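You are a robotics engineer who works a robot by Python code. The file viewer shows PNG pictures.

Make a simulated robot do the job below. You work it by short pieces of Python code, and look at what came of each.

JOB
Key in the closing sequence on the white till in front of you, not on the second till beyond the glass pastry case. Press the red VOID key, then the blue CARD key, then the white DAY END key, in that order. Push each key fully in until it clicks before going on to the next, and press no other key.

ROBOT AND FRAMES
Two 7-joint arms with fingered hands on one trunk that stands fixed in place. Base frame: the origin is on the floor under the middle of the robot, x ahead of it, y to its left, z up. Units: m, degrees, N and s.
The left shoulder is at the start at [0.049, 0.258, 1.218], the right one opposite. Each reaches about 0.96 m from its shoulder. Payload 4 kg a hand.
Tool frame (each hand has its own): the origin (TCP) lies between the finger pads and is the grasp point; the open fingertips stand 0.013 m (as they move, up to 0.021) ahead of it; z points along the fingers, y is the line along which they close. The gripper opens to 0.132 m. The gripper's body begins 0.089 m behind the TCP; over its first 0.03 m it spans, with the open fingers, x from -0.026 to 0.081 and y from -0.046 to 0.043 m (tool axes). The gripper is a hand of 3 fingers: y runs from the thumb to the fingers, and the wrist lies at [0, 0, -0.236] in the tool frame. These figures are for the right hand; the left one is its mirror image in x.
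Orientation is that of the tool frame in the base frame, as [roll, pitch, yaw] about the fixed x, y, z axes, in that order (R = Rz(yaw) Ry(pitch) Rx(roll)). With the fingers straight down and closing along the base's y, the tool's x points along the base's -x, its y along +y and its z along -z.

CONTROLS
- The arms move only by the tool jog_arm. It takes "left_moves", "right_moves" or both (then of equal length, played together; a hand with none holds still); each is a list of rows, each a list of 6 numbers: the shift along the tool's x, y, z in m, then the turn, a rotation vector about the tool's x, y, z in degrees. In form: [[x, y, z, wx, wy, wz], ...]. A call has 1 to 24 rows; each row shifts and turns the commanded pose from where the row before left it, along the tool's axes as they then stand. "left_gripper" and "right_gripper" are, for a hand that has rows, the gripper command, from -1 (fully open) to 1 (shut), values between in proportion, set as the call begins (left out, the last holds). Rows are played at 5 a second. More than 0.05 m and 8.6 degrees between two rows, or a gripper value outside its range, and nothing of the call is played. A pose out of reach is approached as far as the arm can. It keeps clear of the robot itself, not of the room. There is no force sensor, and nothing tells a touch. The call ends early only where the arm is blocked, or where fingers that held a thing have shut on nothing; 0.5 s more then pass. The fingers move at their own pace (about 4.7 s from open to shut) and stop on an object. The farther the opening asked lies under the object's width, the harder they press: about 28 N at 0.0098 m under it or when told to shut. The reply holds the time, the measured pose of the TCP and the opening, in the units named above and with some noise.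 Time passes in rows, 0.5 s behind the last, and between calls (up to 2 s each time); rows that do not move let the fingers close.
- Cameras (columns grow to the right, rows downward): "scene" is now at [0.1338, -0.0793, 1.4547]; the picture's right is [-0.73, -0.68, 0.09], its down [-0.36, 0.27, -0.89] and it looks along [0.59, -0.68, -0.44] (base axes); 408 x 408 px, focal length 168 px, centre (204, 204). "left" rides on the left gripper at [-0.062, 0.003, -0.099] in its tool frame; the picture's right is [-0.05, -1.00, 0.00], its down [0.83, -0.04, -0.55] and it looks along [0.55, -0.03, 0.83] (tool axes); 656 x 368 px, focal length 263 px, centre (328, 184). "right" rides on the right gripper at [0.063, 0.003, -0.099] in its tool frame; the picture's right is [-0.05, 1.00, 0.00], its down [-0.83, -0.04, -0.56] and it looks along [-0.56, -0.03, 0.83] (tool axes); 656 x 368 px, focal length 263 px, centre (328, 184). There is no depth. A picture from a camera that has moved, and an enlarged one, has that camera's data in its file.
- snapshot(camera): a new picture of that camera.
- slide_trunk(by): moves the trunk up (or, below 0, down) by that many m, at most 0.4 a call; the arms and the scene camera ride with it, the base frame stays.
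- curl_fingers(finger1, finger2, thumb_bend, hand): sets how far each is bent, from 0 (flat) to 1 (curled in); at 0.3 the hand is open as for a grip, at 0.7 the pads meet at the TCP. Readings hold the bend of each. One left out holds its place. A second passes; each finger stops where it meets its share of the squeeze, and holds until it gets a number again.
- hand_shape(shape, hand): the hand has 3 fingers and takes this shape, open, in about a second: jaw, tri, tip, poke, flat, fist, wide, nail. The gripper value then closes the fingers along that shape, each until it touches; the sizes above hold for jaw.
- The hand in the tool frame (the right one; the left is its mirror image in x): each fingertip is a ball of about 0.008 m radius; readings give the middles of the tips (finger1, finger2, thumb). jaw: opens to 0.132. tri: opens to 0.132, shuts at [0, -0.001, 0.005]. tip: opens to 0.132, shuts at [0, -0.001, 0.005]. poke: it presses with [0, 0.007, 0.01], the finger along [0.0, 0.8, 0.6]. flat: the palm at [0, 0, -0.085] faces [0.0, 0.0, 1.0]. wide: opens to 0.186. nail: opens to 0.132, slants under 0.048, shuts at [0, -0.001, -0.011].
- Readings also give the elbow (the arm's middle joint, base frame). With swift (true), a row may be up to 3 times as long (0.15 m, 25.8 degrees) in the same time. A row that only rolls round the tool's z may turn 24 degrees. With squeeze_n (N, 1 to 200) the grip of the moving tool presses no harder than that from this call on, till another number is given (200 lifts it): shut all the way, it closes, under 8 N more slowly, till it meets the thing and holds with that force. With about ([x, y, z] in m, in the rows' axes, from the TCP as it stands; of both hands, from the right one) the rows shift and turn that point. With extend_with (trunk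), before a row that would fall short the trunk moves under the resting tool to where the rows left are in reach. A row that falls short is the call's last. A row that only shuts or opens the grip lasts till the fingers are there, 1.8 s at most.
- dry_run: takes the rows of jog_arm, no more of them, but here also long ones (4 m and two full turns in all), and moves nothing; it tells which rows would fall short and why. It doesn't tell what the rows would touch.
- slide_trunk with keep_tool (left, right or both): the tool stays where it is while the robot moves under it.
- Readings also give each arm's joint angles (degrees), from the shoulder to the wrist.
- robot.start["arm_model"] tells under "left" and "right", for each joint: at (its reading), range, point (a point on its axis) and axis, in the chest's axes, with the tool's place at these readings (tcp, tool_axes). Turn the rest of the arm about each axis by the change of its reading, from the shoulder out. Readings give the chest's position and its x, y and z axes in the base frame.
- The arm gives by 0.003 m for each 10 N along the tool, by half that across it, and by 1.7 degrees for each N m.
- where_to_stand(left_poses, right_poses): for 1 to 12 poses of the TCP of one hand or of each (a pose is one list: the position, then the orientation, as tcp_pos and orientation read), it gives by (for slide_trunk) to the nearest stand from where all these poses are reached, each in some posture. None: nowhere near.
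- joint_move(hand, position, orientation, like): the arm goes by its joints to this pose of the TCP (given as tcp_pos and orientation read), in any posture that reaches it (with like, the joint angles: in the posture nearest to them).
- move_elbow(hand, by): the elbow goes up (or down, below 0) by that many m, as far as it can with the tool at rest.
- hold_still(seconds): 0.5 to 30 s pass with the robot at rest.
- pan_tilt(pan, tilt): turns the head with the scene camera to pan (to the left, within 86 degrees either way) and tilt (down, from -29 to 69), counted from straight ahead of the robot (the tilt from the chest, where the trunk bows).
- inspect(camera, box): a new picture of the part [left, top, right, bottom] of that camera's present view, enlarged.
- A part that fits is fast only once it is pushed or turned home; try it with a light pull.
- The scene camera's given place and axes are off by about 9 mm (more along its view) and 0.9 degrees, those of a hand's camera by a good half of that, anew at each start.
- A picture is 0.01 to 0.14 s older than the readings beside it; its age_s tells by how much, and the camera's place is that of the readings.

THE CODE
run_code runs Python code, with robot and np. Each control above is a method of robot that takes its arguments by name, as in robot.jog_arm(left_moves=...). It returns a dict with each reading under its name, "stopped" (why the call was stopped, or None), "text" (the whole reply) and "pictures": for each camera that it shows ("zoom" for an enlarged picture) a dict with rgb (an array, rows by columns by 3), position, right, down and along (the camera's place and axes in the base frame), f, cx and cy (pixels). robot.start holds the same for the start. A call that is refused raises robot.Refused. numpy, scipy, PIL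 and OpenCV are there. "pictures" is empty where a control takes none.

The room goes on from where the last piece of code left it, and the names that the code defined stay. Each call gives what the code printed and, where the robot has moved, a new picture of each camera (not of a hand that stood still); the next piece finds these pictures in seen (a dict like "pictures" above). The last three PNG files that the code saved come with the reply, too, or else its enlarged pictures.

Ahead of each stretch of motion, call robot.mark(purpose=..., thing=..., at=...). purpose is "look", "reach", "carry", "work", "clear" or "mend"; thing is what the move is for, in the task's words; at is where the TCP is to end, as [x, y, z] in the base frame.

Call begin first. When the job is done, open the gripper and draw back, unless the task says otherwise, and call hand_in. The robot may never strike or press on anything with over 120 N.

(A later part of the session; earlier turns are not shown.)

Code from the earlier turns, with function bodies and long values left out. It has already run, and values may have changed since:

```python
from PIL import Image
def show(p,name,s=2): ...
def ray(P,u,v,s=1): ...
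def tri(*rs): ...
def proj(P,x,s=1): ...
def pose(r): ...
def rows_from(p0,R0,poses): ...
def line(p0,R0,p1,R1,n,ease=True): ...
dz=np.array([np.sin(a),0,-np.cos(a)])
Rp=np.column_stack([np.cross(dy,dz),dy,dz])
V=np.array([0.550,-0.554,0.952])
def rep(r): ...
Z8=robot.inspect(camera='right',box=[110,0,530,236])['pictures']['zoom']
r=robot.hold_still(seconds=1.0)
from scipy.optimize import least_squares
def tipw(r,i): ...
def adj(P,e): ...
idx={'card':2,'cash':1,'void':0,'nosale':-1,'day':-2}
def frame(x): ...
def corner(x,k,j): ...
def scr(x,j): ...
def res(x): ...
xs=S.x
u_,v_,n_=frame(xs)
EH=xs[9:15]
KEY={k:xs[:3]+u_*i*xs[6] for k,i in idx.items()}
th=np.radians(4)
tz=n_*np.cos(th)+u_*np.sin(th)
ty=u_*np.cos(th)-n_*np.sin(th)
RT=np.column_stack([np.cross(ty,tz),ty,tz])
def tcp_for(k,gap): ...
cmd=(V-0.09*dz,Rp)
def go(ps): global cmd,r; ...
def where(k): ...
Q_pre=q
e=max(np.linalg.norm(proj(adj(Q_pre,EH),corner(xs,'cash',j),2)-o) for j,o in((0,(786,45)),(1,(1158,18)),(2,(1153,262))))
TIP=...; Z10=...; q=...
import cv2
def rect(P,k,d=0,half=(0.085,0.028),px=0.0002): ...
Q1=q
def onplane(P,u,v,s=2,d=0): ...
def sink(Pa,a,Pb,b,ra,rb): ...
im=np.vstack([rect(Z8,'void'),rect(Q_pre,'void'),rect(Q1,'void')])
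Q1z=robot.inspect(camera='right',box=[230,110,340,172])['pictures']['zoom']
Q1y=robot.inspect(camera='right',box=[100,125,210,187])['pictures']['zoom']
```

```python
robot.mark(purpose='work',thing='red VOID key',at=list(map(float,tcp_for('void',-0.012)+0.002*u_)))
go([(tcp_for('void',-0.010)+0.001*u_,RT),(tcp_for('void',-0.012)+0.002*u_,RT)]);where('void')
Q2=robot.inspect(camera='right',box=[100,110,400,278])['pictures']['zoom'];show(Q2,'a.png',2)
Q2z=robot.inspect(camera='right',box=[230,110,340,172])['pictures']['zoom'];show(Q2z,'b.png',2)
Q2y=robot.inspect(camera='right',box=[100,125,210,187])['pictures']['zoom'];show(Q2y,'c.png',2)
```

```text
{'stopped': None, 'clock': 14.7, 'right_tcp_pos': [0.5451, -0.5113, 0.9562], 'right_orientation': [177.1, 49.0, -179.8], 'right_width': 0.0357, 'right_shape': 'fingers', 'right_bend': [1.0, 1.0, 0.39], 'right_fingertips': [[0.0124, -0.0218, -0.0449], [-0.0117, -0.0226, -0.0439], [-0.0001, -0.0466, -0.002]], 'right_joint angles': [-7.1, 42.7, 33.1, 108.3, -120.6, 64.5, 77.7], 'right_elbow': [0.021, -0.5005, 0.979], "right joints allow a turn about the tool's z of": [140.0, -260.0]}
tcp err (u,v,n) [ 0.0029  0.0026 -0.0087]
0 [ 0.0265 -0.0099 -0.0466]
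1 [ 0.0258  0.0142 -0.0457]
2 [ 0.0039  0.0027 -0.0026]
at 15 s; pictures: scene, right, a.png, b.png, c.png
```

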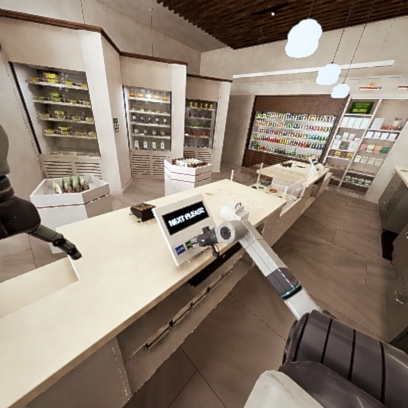

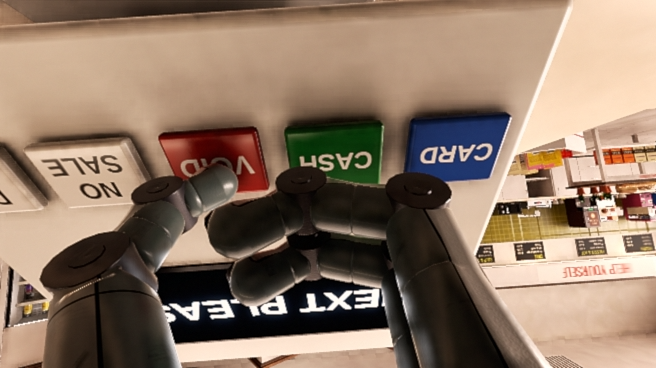

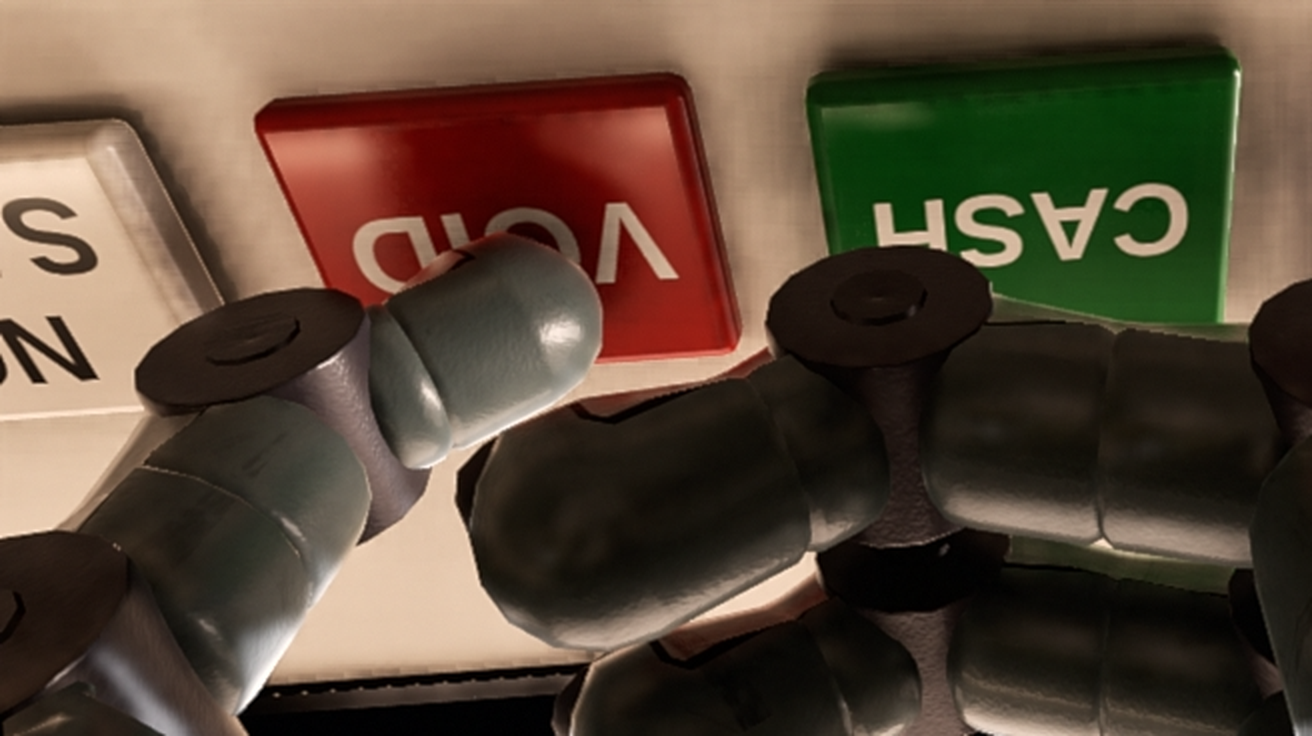

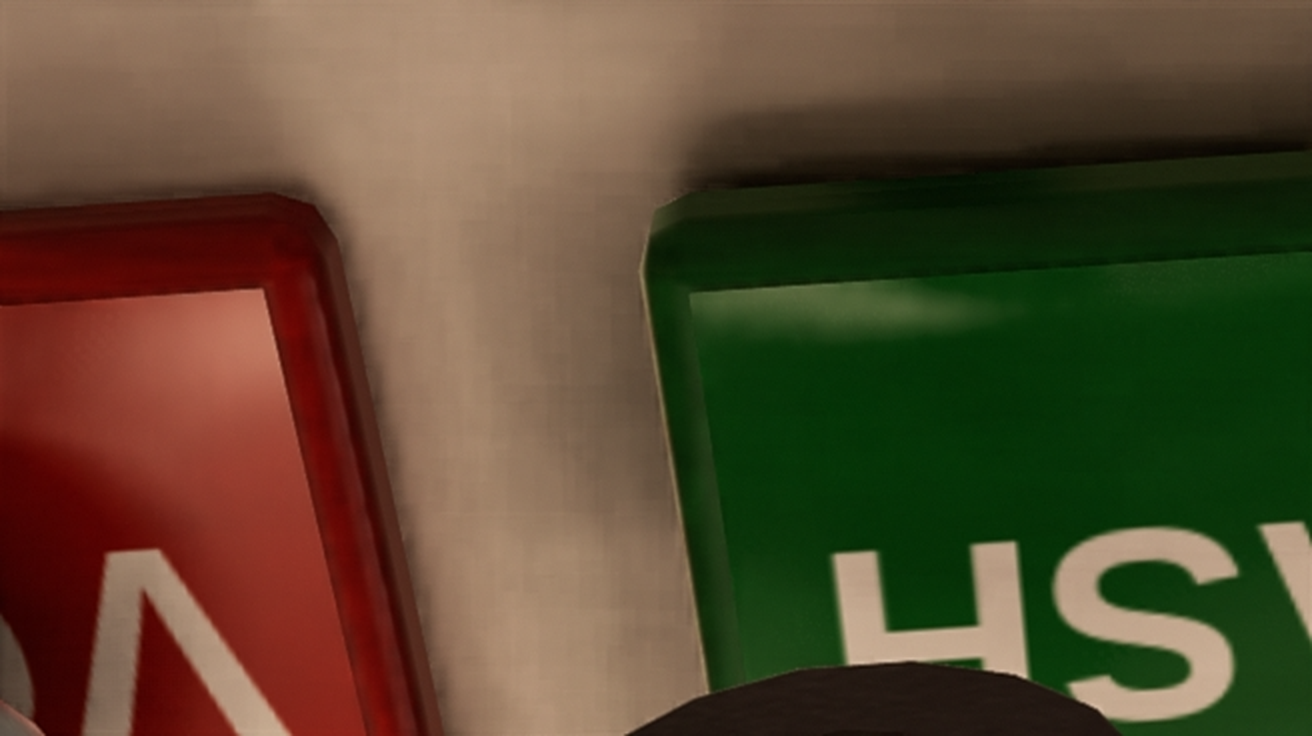

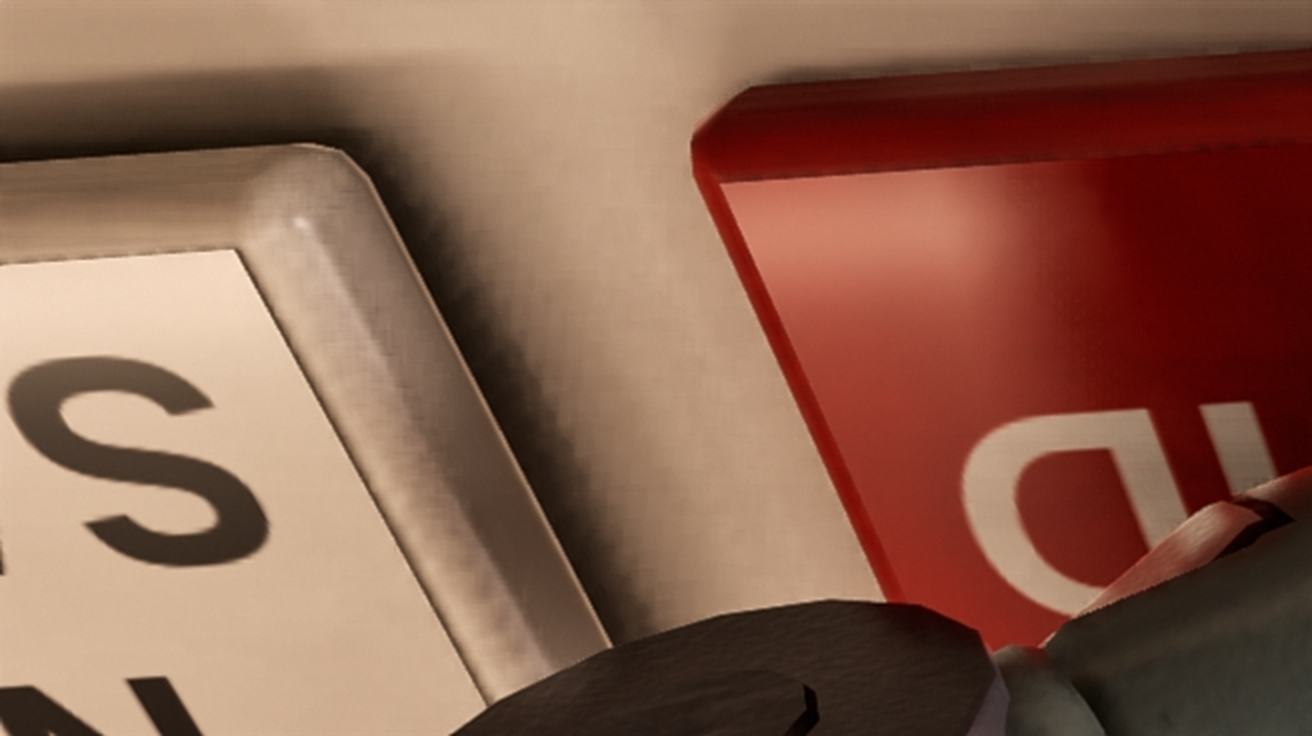

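```python
print(r['text'])
def row(Pz,Py,a,b,c,d):
    # label corners: nosale, void-left (Py), void-right, cash (Pz)
    N=onplane(Py,*a,d=-.002);V1=onplane(Py,*b,d=-.002);V2=onplane(Pz,*c,d=-.002);Cc=onplane(Pz,*d,d=-.002)
    out=[]
    for P,pt in((Py,b),(Pz,c)):
        def f(dd):
            w=onplane(P,*pt,d=-.002+dd[0]*1e-3);t=((w-N)@u_)/((Cc-N)@u_);return [((w-(N+t*(Cc-N)))@v_)*1e3]
        out.append(least_squares(f,[0.]).x[0])
    return out,[(np.array([u_,v_])@(w-KEY['void'])) for w in(N,Cc)]
print(row(Q1z,Q1y,(353,331),(843,259),(403,355),(838,357)))
print(row(Q2z,Q2y,(235,249),(721,183),(263,289),(690,293)))
print({a:b for a,b in seen['scene'].items() if a!='rgb'})
Z11=robot.inspect(camera='scene',box=[160,195,230,265])['pictures']['zoom'];show(Z11,'b.png',3)
```

```text
clock: 14.7
left_tcp_pos: [0.4896, -0.0284, 1.1799]
left_orientation: [179.9, -0.2, -180.0]
left_width: 0.1319
left_shape: jaw
left_bend: [0.3, 0.3, 0.3]
left_fingertips: [[-0.0124, 0.0739, 0.0051], [0.0116, 0.0739, 0.0045], [0.0004, -0.0751, 0.0041]]
left_joint angles: [105.6, 12.3, -71.9, 76.6, -85.7, 111.5, -23.5]
left_elbow: [0.379, 0.3024, 1.2803]
right_tcp_pos: [0.5451, -0.5113, 0.9562]
right_orientation: [177.1, 49.0, -179.8]
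right_width: 0.0357
right_shape: fingers
right_bend: [1.0, 1.0, 0.39]
right_fingertips: [[0.0124, -0.0218, -0.0449], [-0.0117, -0.0226, -0.0439], [-0.0001, -0.0466, -0.002]]
right_joint angles: [-7.1, 42.7, 33.1, 108.3, -120.6, 64.5, 77.7]
right_elbow: [0.021, -0.5005, 0.979]
right joints allow a turn about the tool's z of: [140.0, -260.0]
trunk travel left (down, up): [-0.249, 0.213]
chest position: [0.0105, 0.0003, 1.2208]
chest axes: [[0.9931, 0.0002, -0.1175], [-0.0002, 1.0, 0.0], [0.1175, 0.0, 0.9931]]
head pan, tilt: [-47.0, 21.6]
([np.float64(3.116339289455845), np.float64(3.0737214076618486)], [array([-0.0364, -0.0163]), array([ 0.0357, -0.0165])])
([np.float64(3.1254386716314118), np.float64(3.0561129307323105)], [array([-0.0362, -0.0159]), array([ 0.0361, -0.016 ])])
{'position': array([ 0.1298, -0.0765,  1.4554]), 'right': array([-0.7256, -0.6828,  0.0858]), 'down': array([-0.359 ,  0.2691, -0.8937]), 'along': array([ 0.5871, -0.6793, -0.4404]), 'f': 168.3, 'cx': 204.0, 'cy': 204.0, 'age_s': 0.036}
at 15 s; pictures: b.png
```

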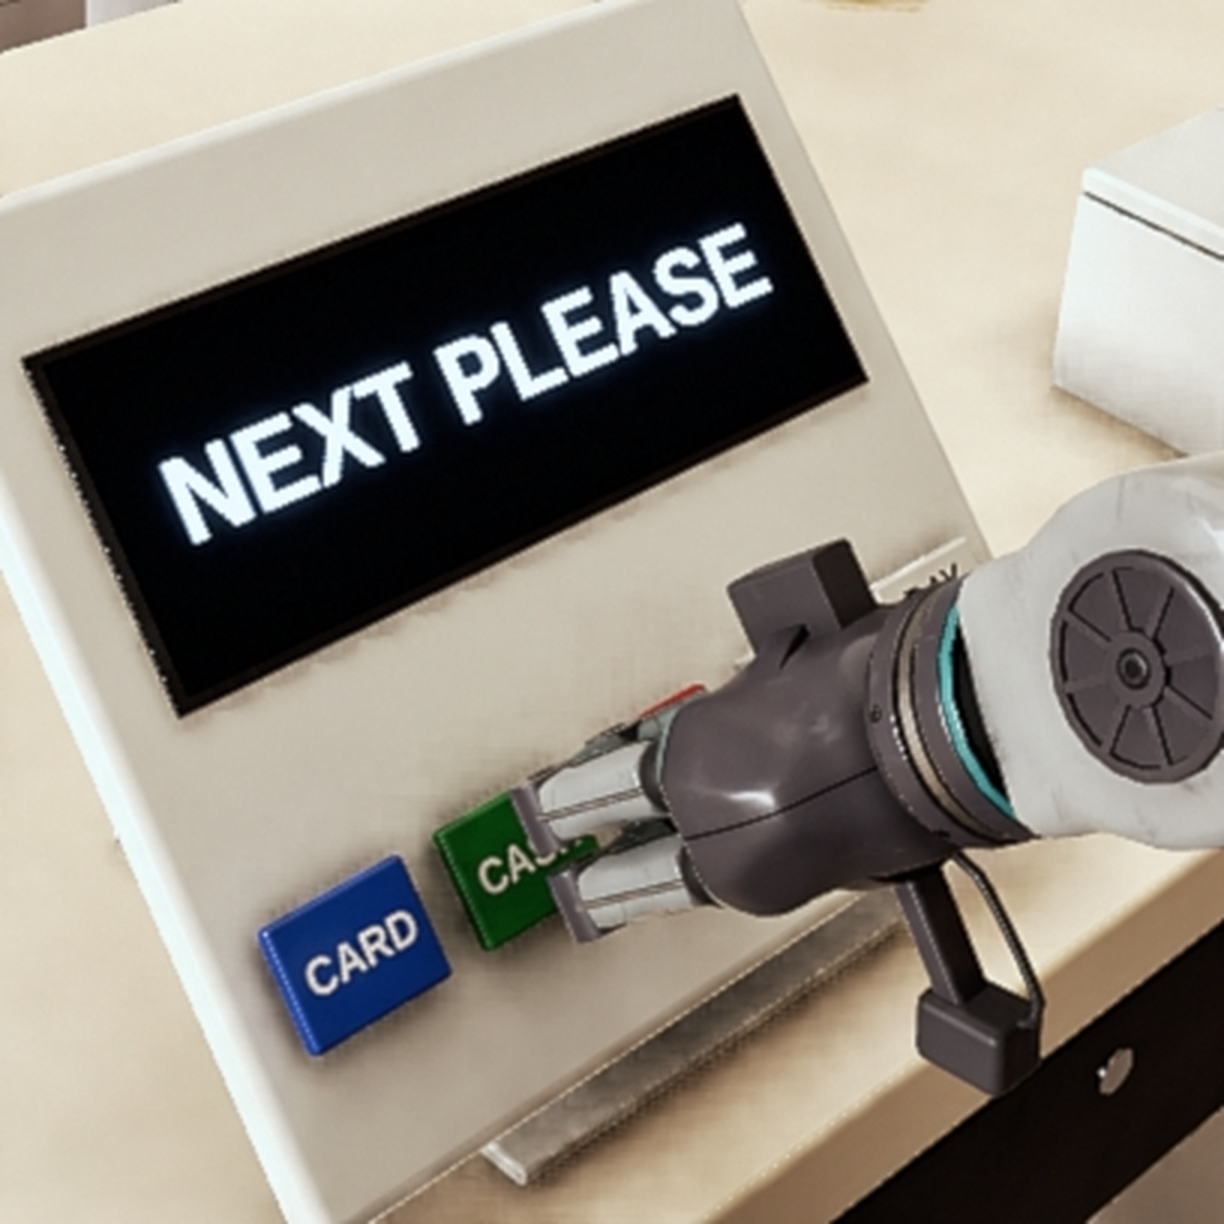

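```python
robot.mark(purpose='reach',thing='blue CARD key',at=list(map(float,tcp_for('card',0.016))))
def hop(a,b,ts,gs):
    return [(tcp_for(a,g)*(1-t)+tcp_for(b,g)*t,RT) for t,g in zip(ts,gs)]
go(hop('void','card',[0.01,0.02,0.12,0.35,0.62,0.85,0.97,1],[0.003,0.017,0.026,0.029,0.029,0.026,0.021,0.016]));where('card')
Q3=robot.inspect(camera='right',box=[100,110,400,278])['pictures']['zoom'];show(Q3,'a.png',2)
Z11=robot.inspect(camera='scene',box=[160,195,230,265])['pictures']['zoom'];show(Z11,'b.png',3)
```

```text
{'stopped': None, 'clock': 16.7, 'right_tcp_pos': [0.5269, -0.4022, 0.9668], 'right_orientation': [176.0, 48.7, -180.0], 'right_width': 0.0389, 'right_shape': 'fingers', 'right_bend': [1.0, 1.0, 0.38], 'right_fingertips': [[0.0124, -0.0218, -0.0449], [-0.0117, -0.0226, -0.0439], [-0.0001, -0.0467, 0.0023]], 'right_joint angles': [-7.9, 40.1, 27.3, 124.5, -130.3, 69.0, 93.0], 'right_elbow': [0.0133, -0.4871, 0.9676], "right joints allow a turn about the tool's z of": [120.0, -290.0]}
tcp err (u,v,n) [ 0.0011 -0.0013 -0.0011]
0 [ 0.022  -0.0136 -0.0667]
1 [ 0.0212  0.0105 -0.0656]
2 [ 0.0003 -0.0012 -0.0179]
at 17 s; pictures: scene, right, a.png, b.png
```

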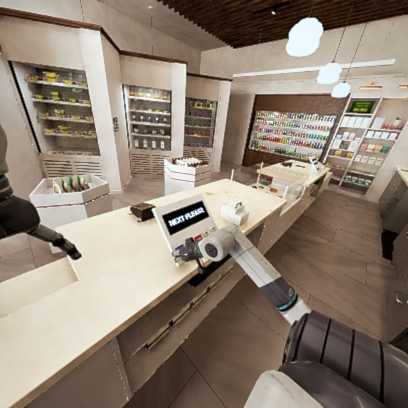

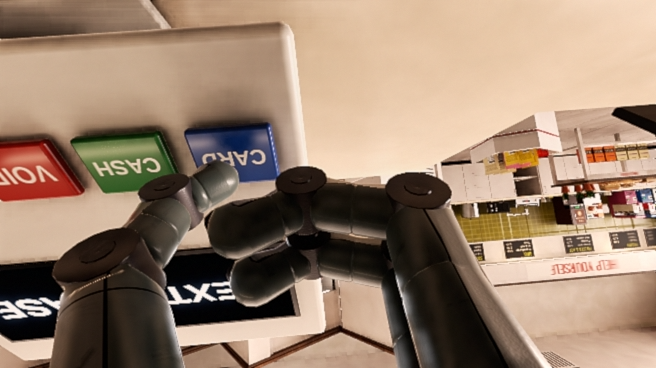

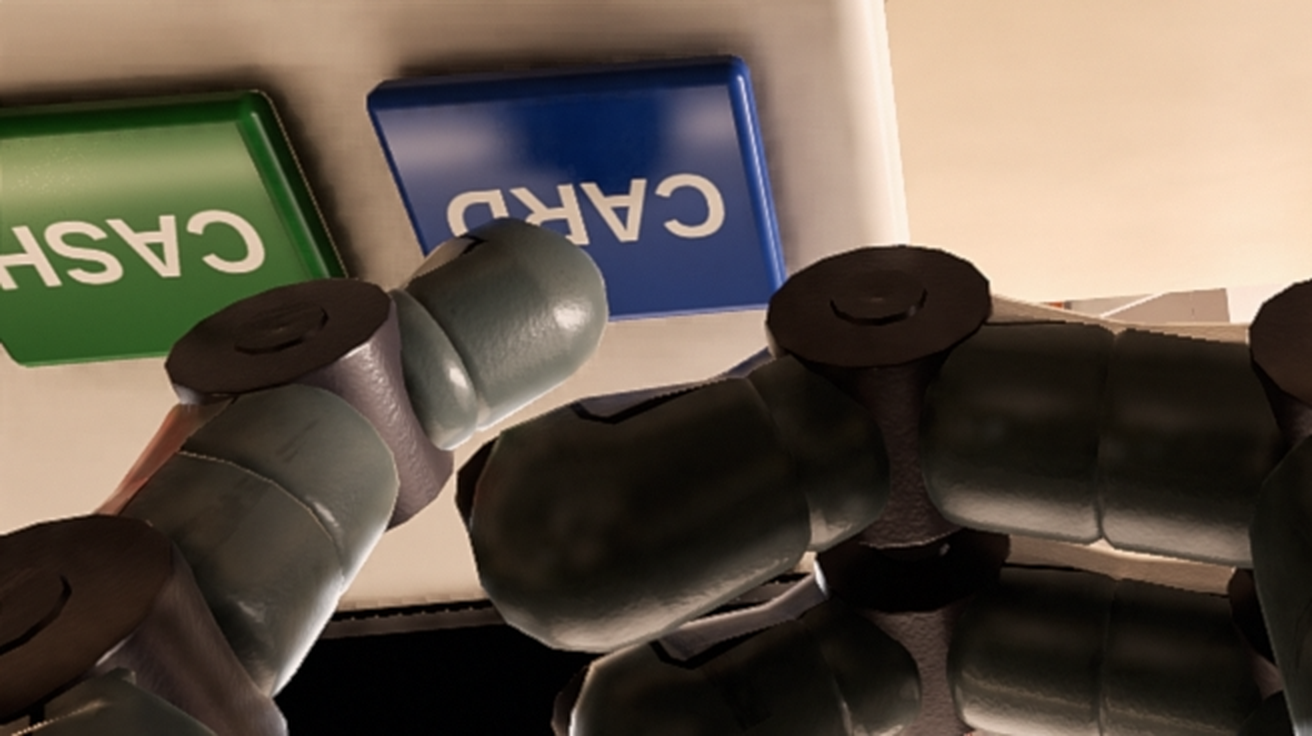

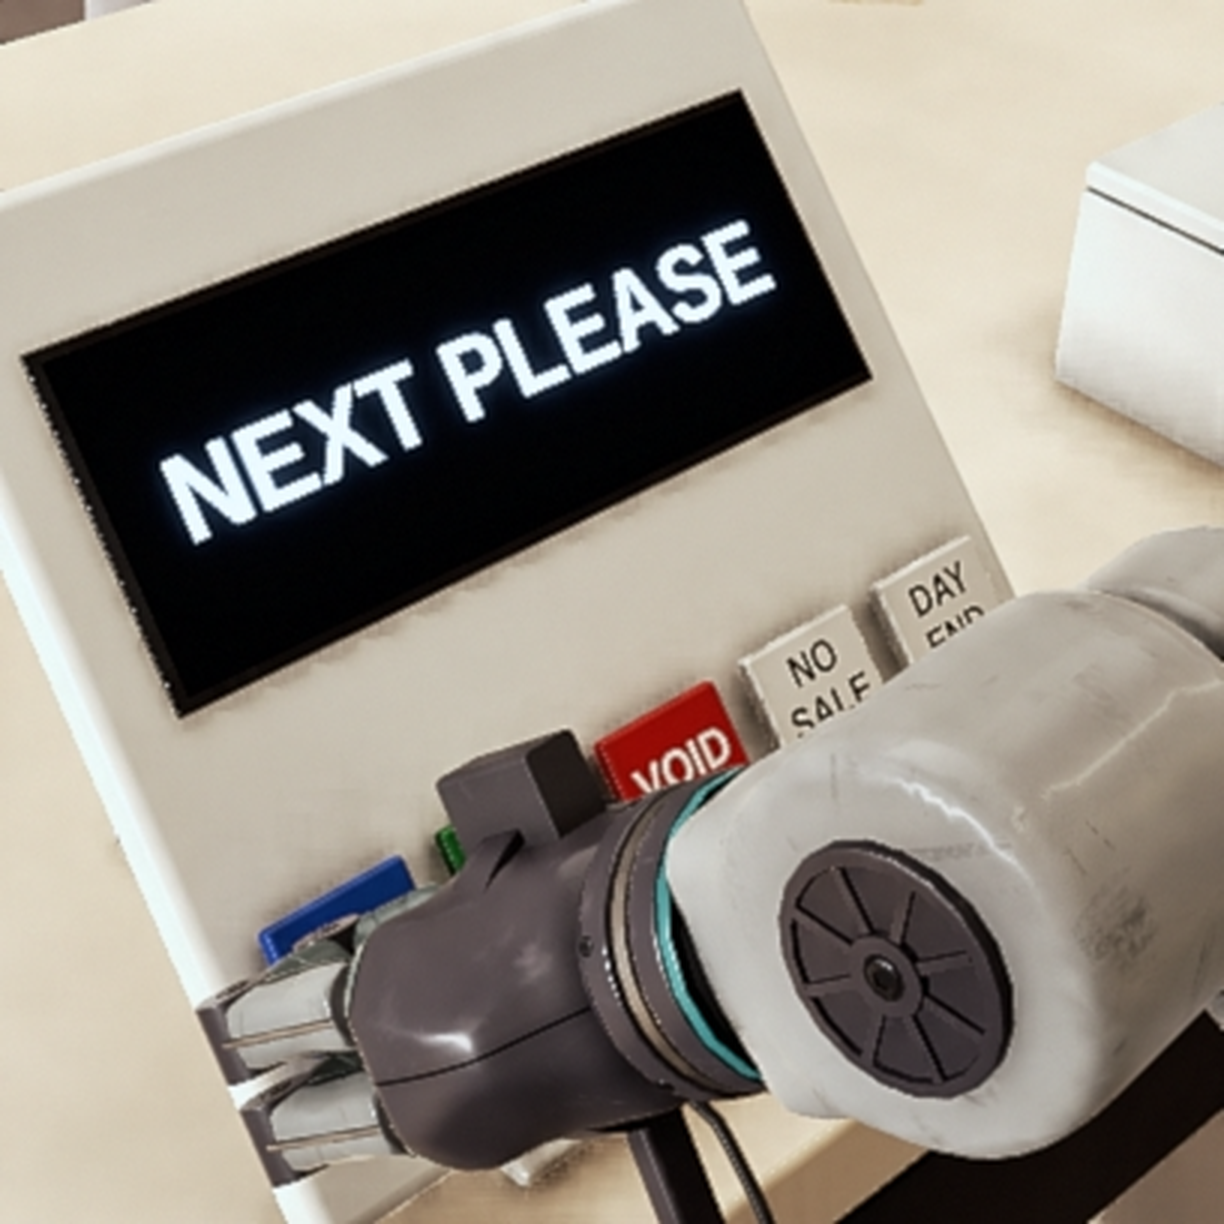

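```python
def press(k,name):
    robot.mark(purpose='work',thing=name,at=list(map(float,tcp_for(k,-0.009)+0.001*u_)))
    go([(tcp_for(k,g)+0.001*u_*(i+1)/6,RT) for i,g in enumerate((0.008,0.002,-0.002,-0.005,-0.0075,-0.009))]);where(k)
press('card','blue CARD key')
Q4=robot.inspect(camera='right',box=[0,100,320,280])['pictures']['zoom'];show(Q4,'a.png',2)
Q4y=robot.inspect(camera='right',box=[100,125,210,187])['pictures']['zoom'];show(Q4y,'b.png',2)
im=np.vstack([rect(Q3,'cash',-.002),rect(Q4,'cash',-.002),rect(Q2,'nosale',-.002)])
Image.fromarray(im).resize((im.shape[1]*3//2,im.shape[0]*3//2)).save('c.png')
```

```text
{'stopped': None, 'clock': 18.4, 'right_tcp_pos': [0.5467, -0.4027, 0.9541], 'right_orientation': [176.3, 48.8, -179.9], 'right_width': 0.0293, 'right_shape': 'fingers', 'right_bend': [1.0, 1.0, 0.43], 'right_fingertips': [[0.0124, -0.0218, -0.0449], [-0.0117, -0.0226, -0.0439], [0.0002, -0.0381, -0.0041]], 'right_joint angles': [-4.7, 40.1, 23.2, 121.1, -132.6, 67.3, 93.0], 'right_elbow': [0.0257, -0.4865, 0.9651], "right joints allow a turn about the tool's z of": [120.0, -300.0]}
tcp err (u,v,n) [-0.0005  0.0022 -0.0028]
0 [ 0.0216 -0.0102 -0.0435]
1 [ 0.0208  0.0139 -0.0424]
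2 [ 0.0079  0.002  -0.0017]
at 18 s; pictures: scene, right, a.png, b.png, c.png
```

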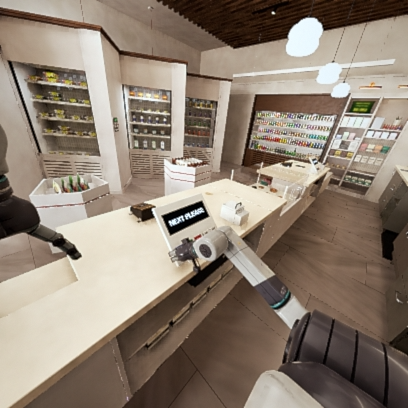

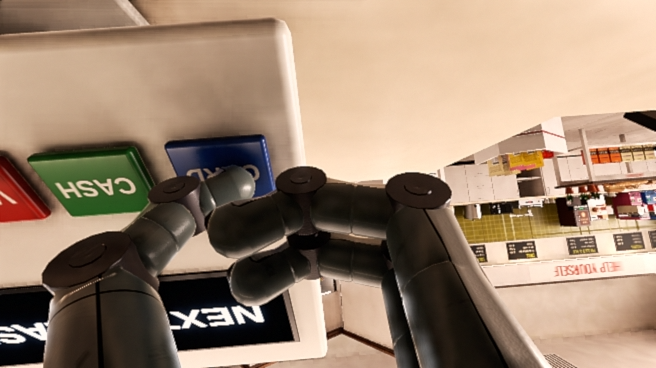

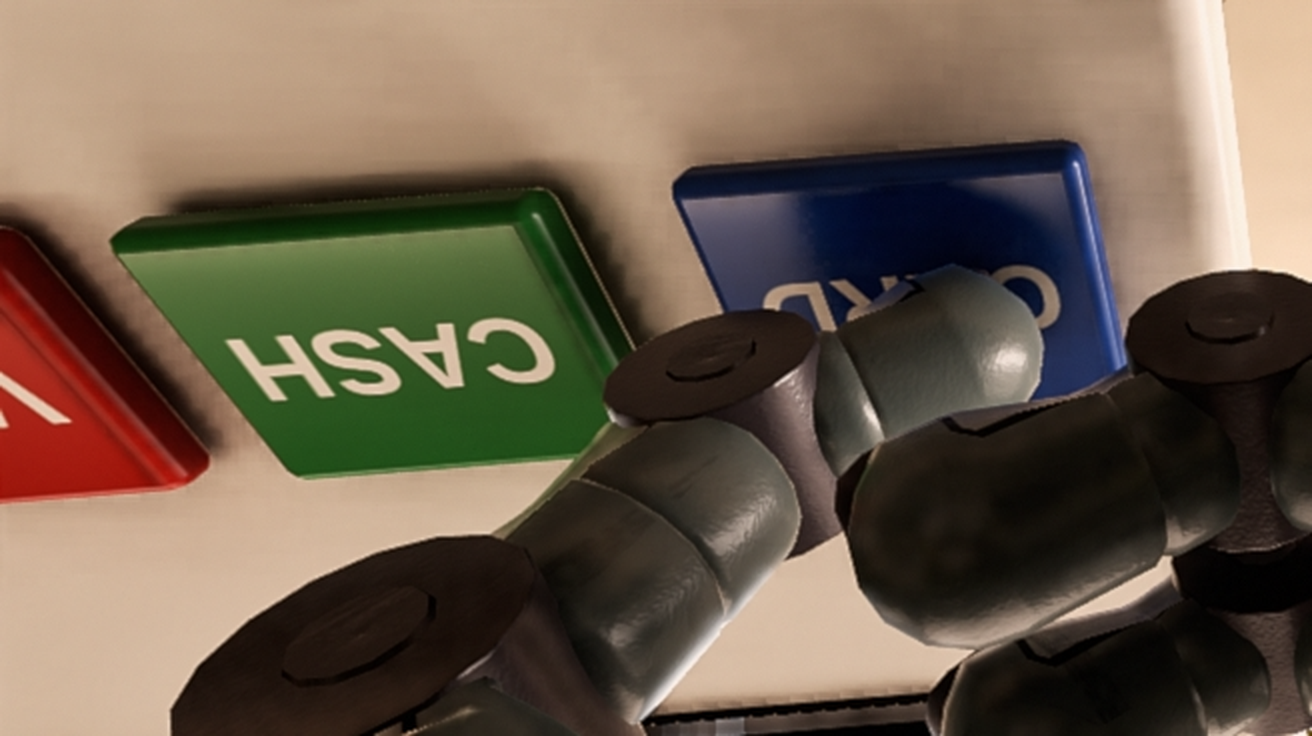

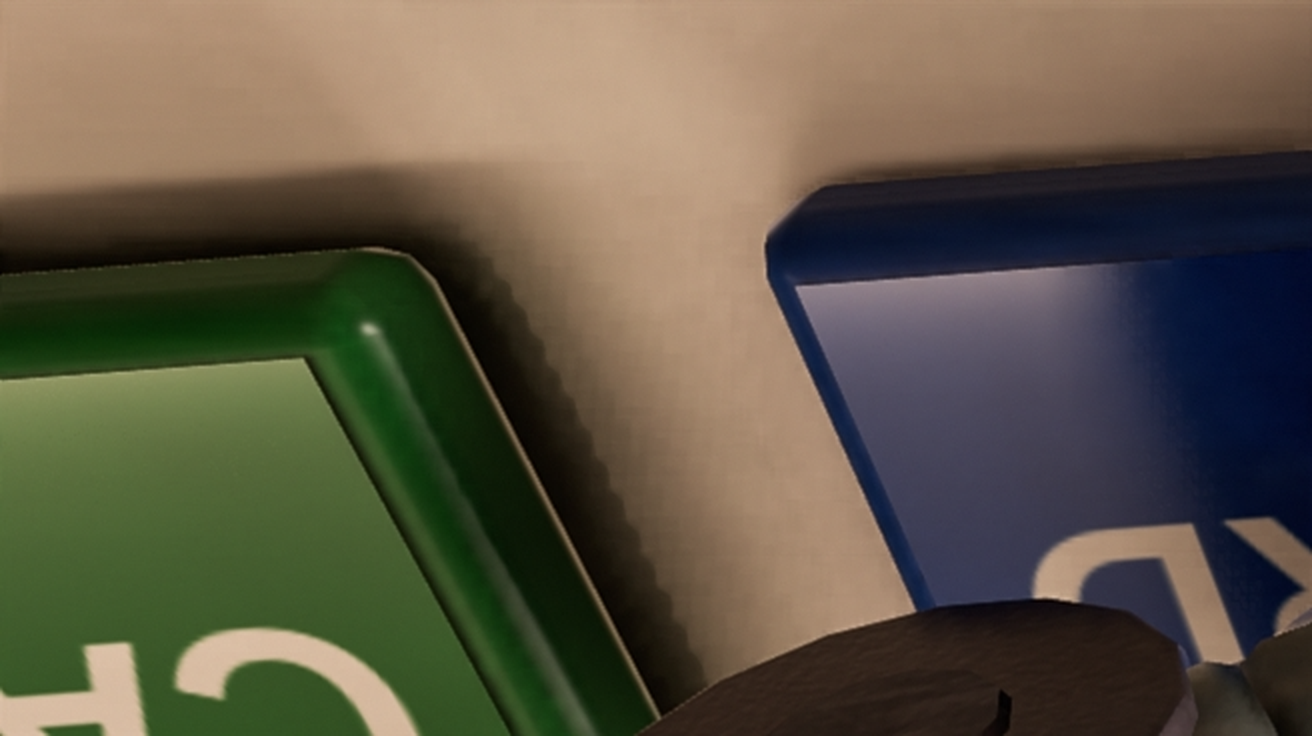

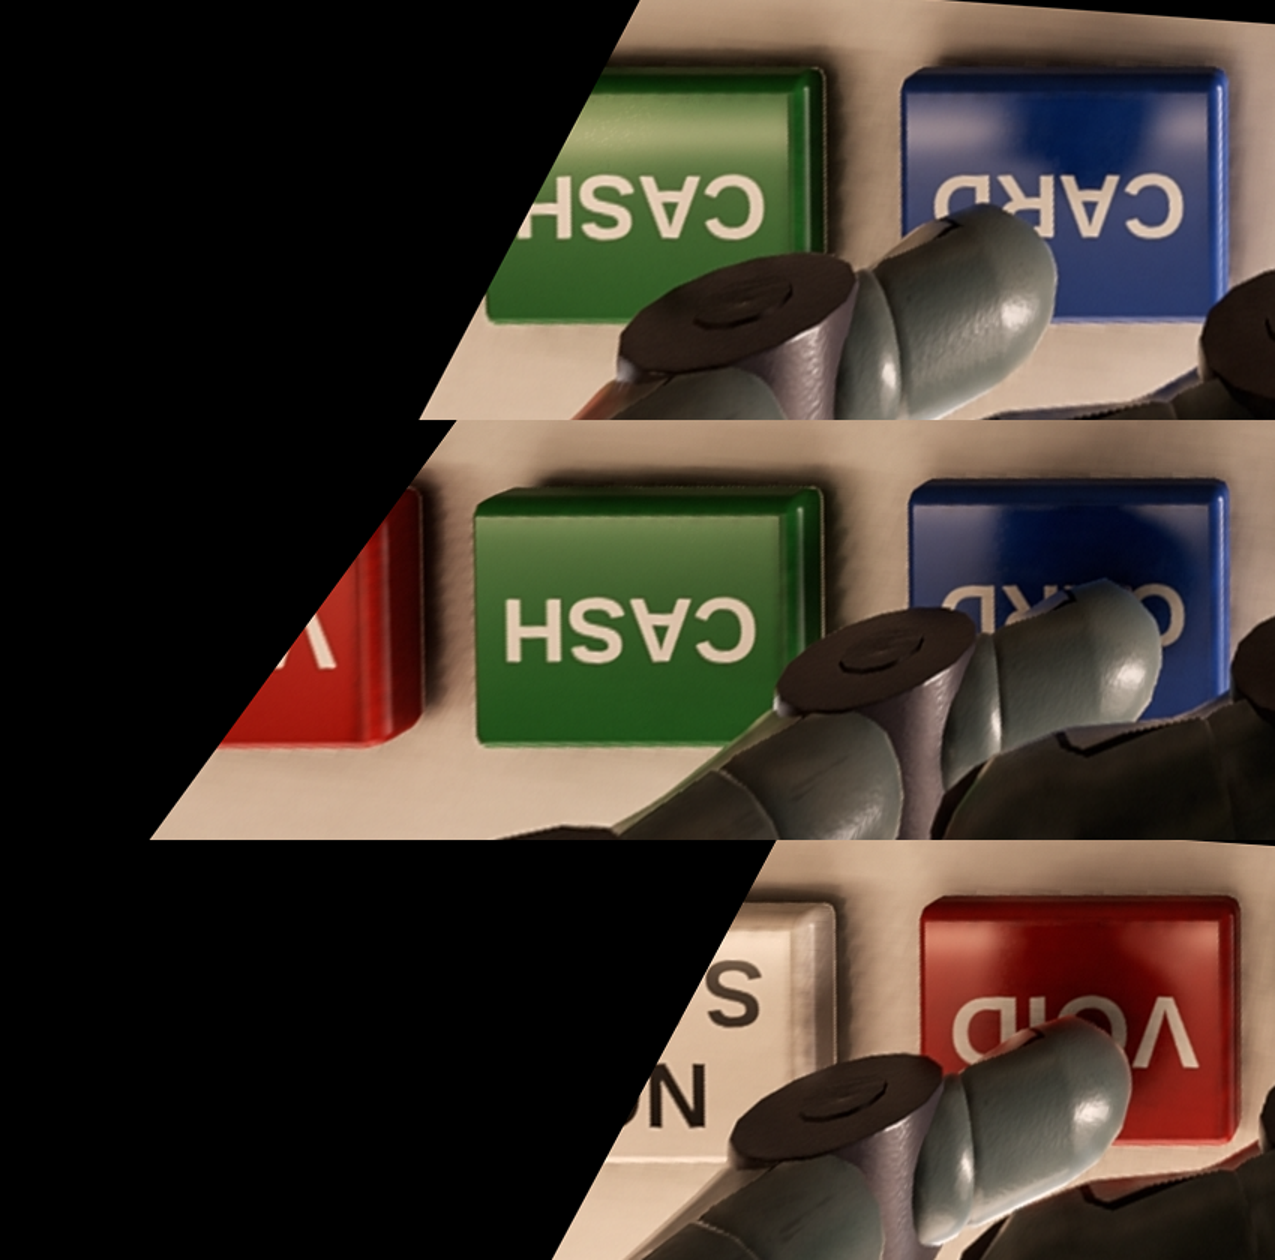

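```python
robot.mark(purpose='reach',thing='white DAY END key',at=list(map(float,tcp_for('day',0.016))))
go(hop('card','day',[0.0,0.005,0.06,0.19,0.36,0.55,0.73,0.88,0.97,1],[0.005,0.019,0.028,0.032,0.034,0.034,0.032,0.028,0.022,0.016]));where('day')
Q5=robot.inspect(camera='right',box=[130,100,450,280])['pictures']['zoom']
e=np.array([u_,v_,n_])@(tipw(r,2)-KEY['day'])+[0,0,0.008]
if r['stopped'] is None and abs(e[0])<0.005 and abs(e[1])<0.004 and abs(e[2]+0.017)<0.004:
    press('day','white DAY END key')
Q6=robot.inspect(camera='right',box=[130,100,450,280])['pictures']['zoom'];show(Q6,'a.png',2)
Q6z=robot.inspect(camera='right',box=[230,110,340,172])['pictures']['zoom'];show(Q6z,'b.png',2)
im=np.vstack([rect(Q5,'day',-.002),rect(Q6,'day',-.002),rect(Q2,'void',-.002)])
Image.fromarray(im).resize((im.shape[1]*3//2,im.shape[0]*3//2)).save('c.png')
```

```text
{'stopped': None, 'clock': 20.9, 'right_tcp_pos': [0.5279, -0.6282, 0.9695], 'right_orientation': [175.9, 48.8, -179.9], 'right_width': 0.0388, 'right_shape': 'fingers', 'right_bend': [1.0, 1.0, 0.38], 'right_fingertips': [[0.0124, -0.0218, -0.0449], [-0.0117, -0.0226, -0.0439], [-0.0005, -0.0479, 0.002]], 'right_joint angles': [-7.3, 46.4, 42.3, 93.1, -107.8, 67.2, 60.3], 'right_elbow': [0.0174, -0.5192, 0.9993], "right joints allow a turn about the tool's z of": [150.0, -230.0]}
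tcp err (u,v,n) [ 0.001   0.0011 -0.0028]
0 [ 0.0218 -0.0113 -0.0682]
1 [ 0.021   0.0128 -0.0672]
2 [-0.001   0.0016 -0.0196]
{'stopped': None, 'clock': 22.5, 'right_tcp_pos': [0.5447, -0.6286, 0.9531], 'right_orientation': [176.2, 48.8, -179.9], 'right_width': 0.0295, 'right_shape': 'fingers', 'right_bend': [1.0, 1.0, 0.42], 'right_fingertips': [[0.0124, -0.0218, -0.0449], [-0.0117, -0.0226, -0.0439], [-0.0002, -0.0379, -0.0043]], 'right_joint angles': [-4.5, 47.0, 37.9, 90.0, -108.8, 64.4, 60.0], 'right_elbow': [0.0314, -0.5202, 0.9996], "right joints allow a turn about the tool's z of": [150.0, -230.0]}
tcp err (u,v,n) [-0.0005 -0.0002 -0.0043]
0 [ 0.0215 -0.0126 -0.0449]
1 [ 0.0208  0.0115 -0.0439]
2 [ 0.0081 -0.     -0.0034]
at 22 s; pictures: scene, right, a.png, b.png, c.png
```

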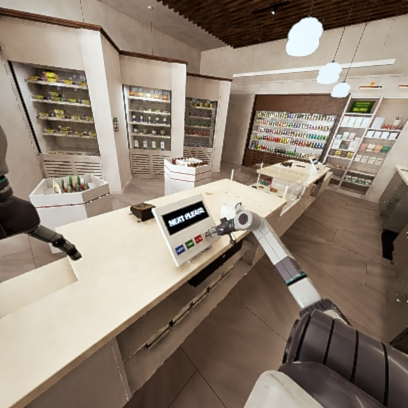

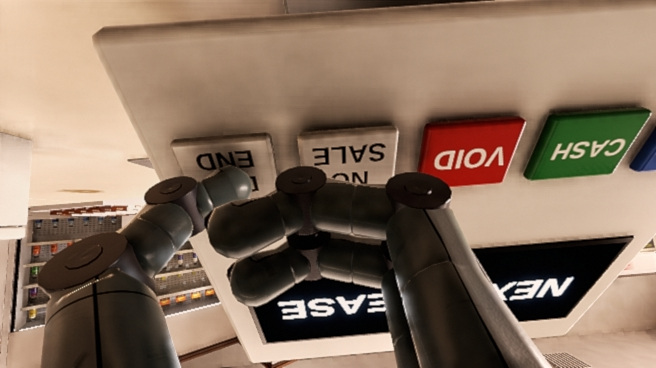

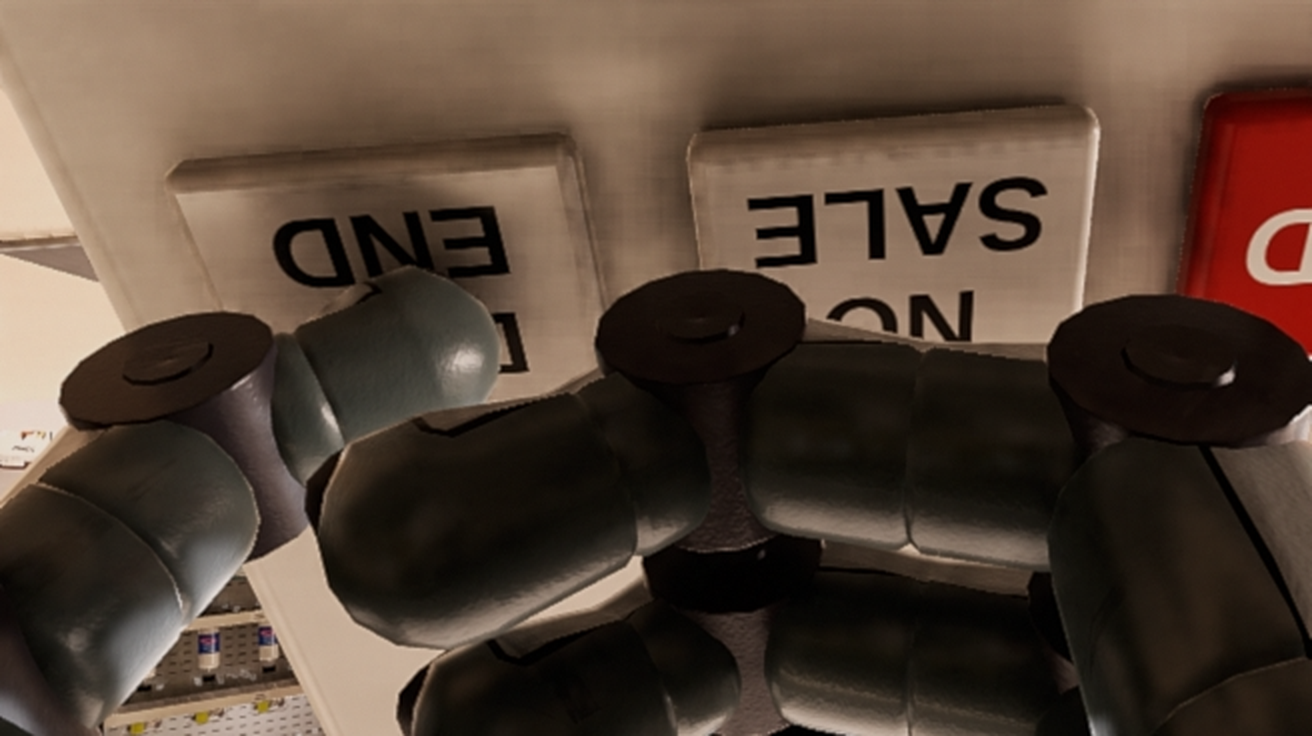

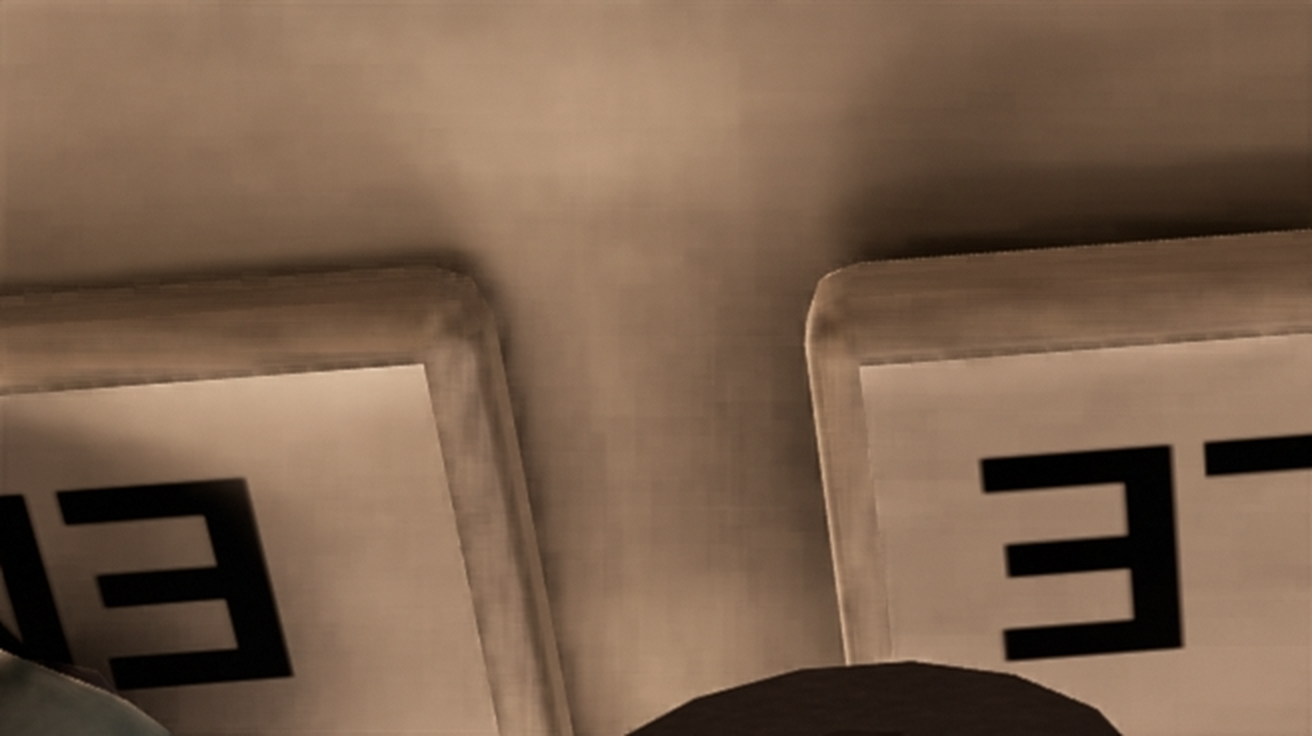

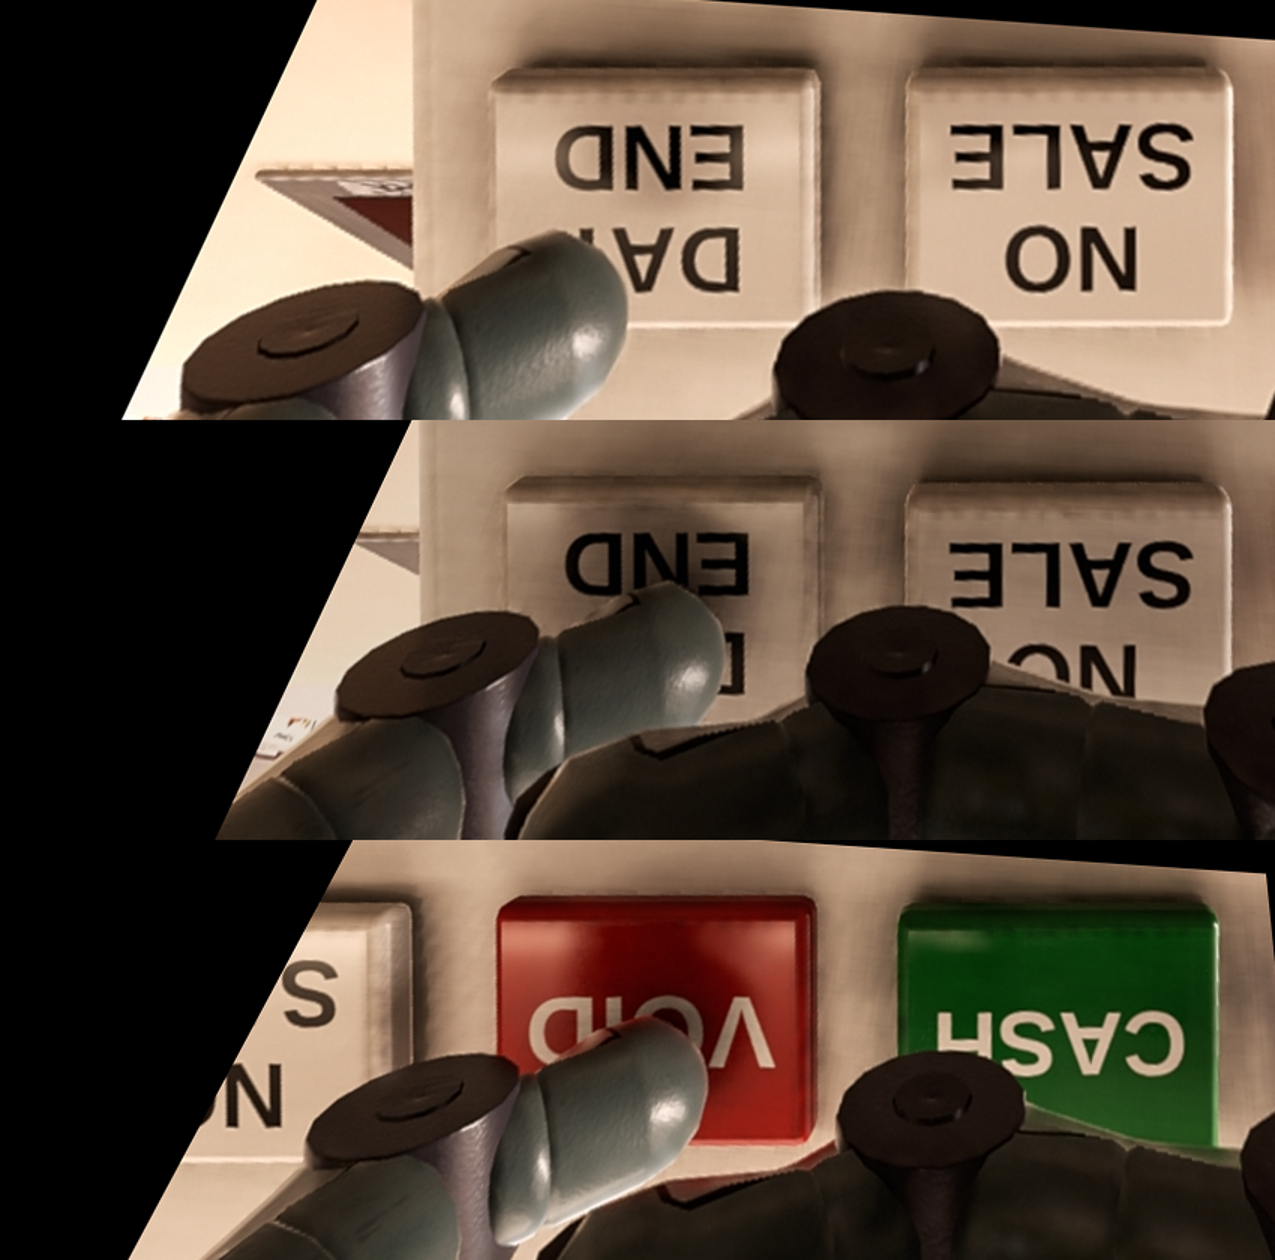

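```python
end=tcp_for('day',0.15)+np.array([0,0.03,0.02])
robot.mark(purpose='clear',thing='white DAY END key',at=list(map(float,end)))
go([(tcp_for('day',g),RT) for g in (0.006,0.028,0.055)])
ps=line(*cmd,end,RT,5)
r=robot.jog_arm(right_moves=rows_from(*cmd,ps),right_gripper=-1);cmd=ps[-1];rep(r)
Z11=robot.inspect(camera='scene',box=[145,180,255,290])['pictures']['zoom'];show(Z11,'b.png',2)
```

```text
{'stopped': None, 'clock': 23.6, 'right_tcp_pos': [0.4999, -0.6285, 0.9947], 'right_orientation': [175.9, 48.8, -180.0], 'right_width': 0.04, 'right_shape': 'fingers', 'right_bend': [1.0, 1.0, 0.37], 'right_fingertips': [[0.0124, -0.0218, -0.0449], [-0.0117, -0.0226, -0.0439], [-0.0003, -0.05, 0.0023]], 'right_joint angles': [-11.4, 45.8, 48.2, 97.3, -106.4, 70.4, 61.4], 'right_elbow': [0.0017, -0.519, 1.0022], "right joints allow a turn about the tool's z of": [150.0, -230.0]}
tcp err (u,v,n) [ 0.0008  0.0016 -0.0014]
{'stopped': None, 'clock': 25.1, 'right_tcp_pos': [0.429, -0.5999, 1.0775], 'right_orientation': [176.0, 48.8, -180.0], 'right_width': 0.1317, 'right_shape': 'jaw', 'right_bend': [0.3, 0.3, 0.3], 'right_fingertips': [[0.0118, 0.0747, 0.0061], [-0.0119, 0.074, 0.0051], [0.0, -0.0747, 0.004]], 'right_joint angles': [-17.7, 43.9, 64.0, 111.1, -102.6, 82.8, 68.3], 'right_elbow': [-0.031, -0.5158, 1.0059], "right joints allow a turn about the tool's z of": [120.0, -240.0]}
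at 25 s; pictures: scene, right, b.png
```

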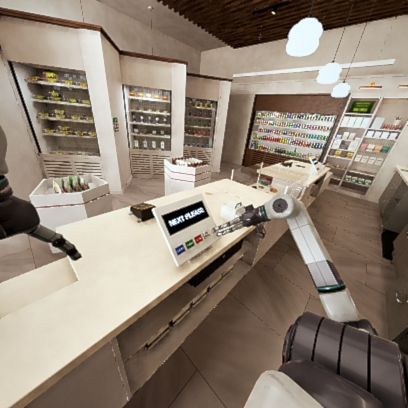

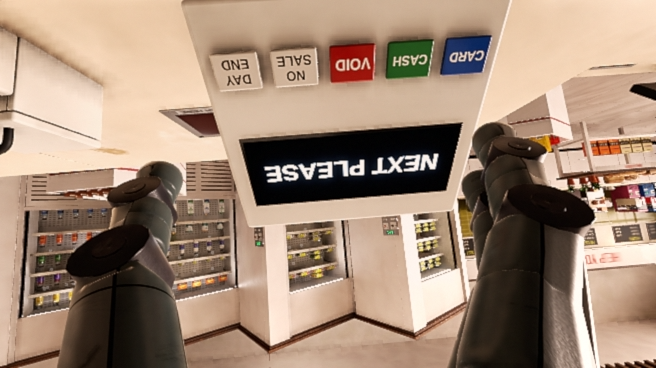

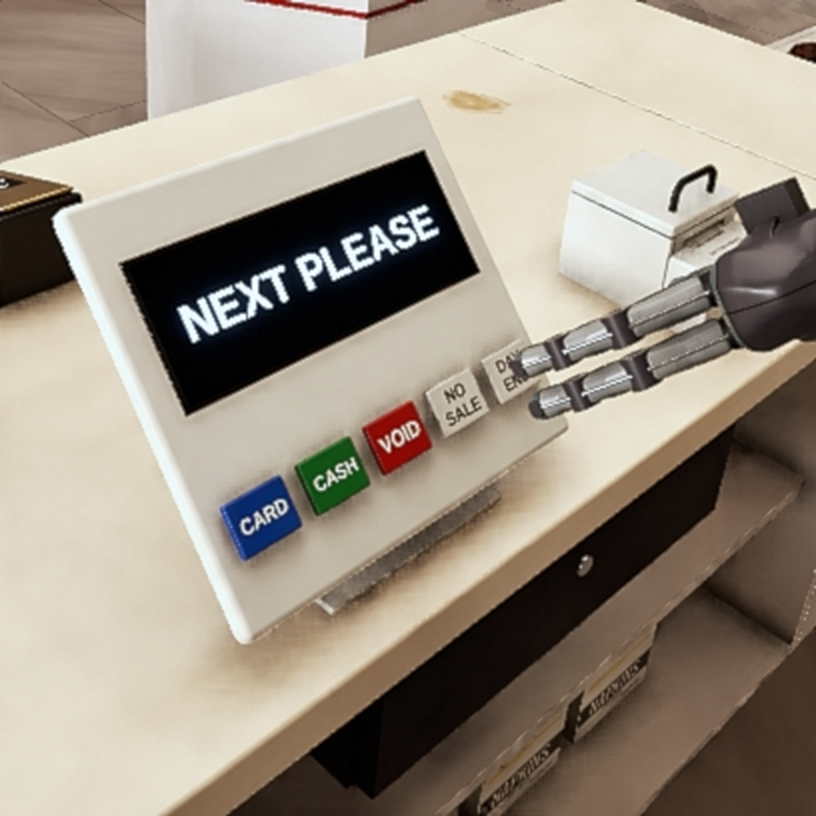

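Request:
hand_in()

```text
Handed in.
```

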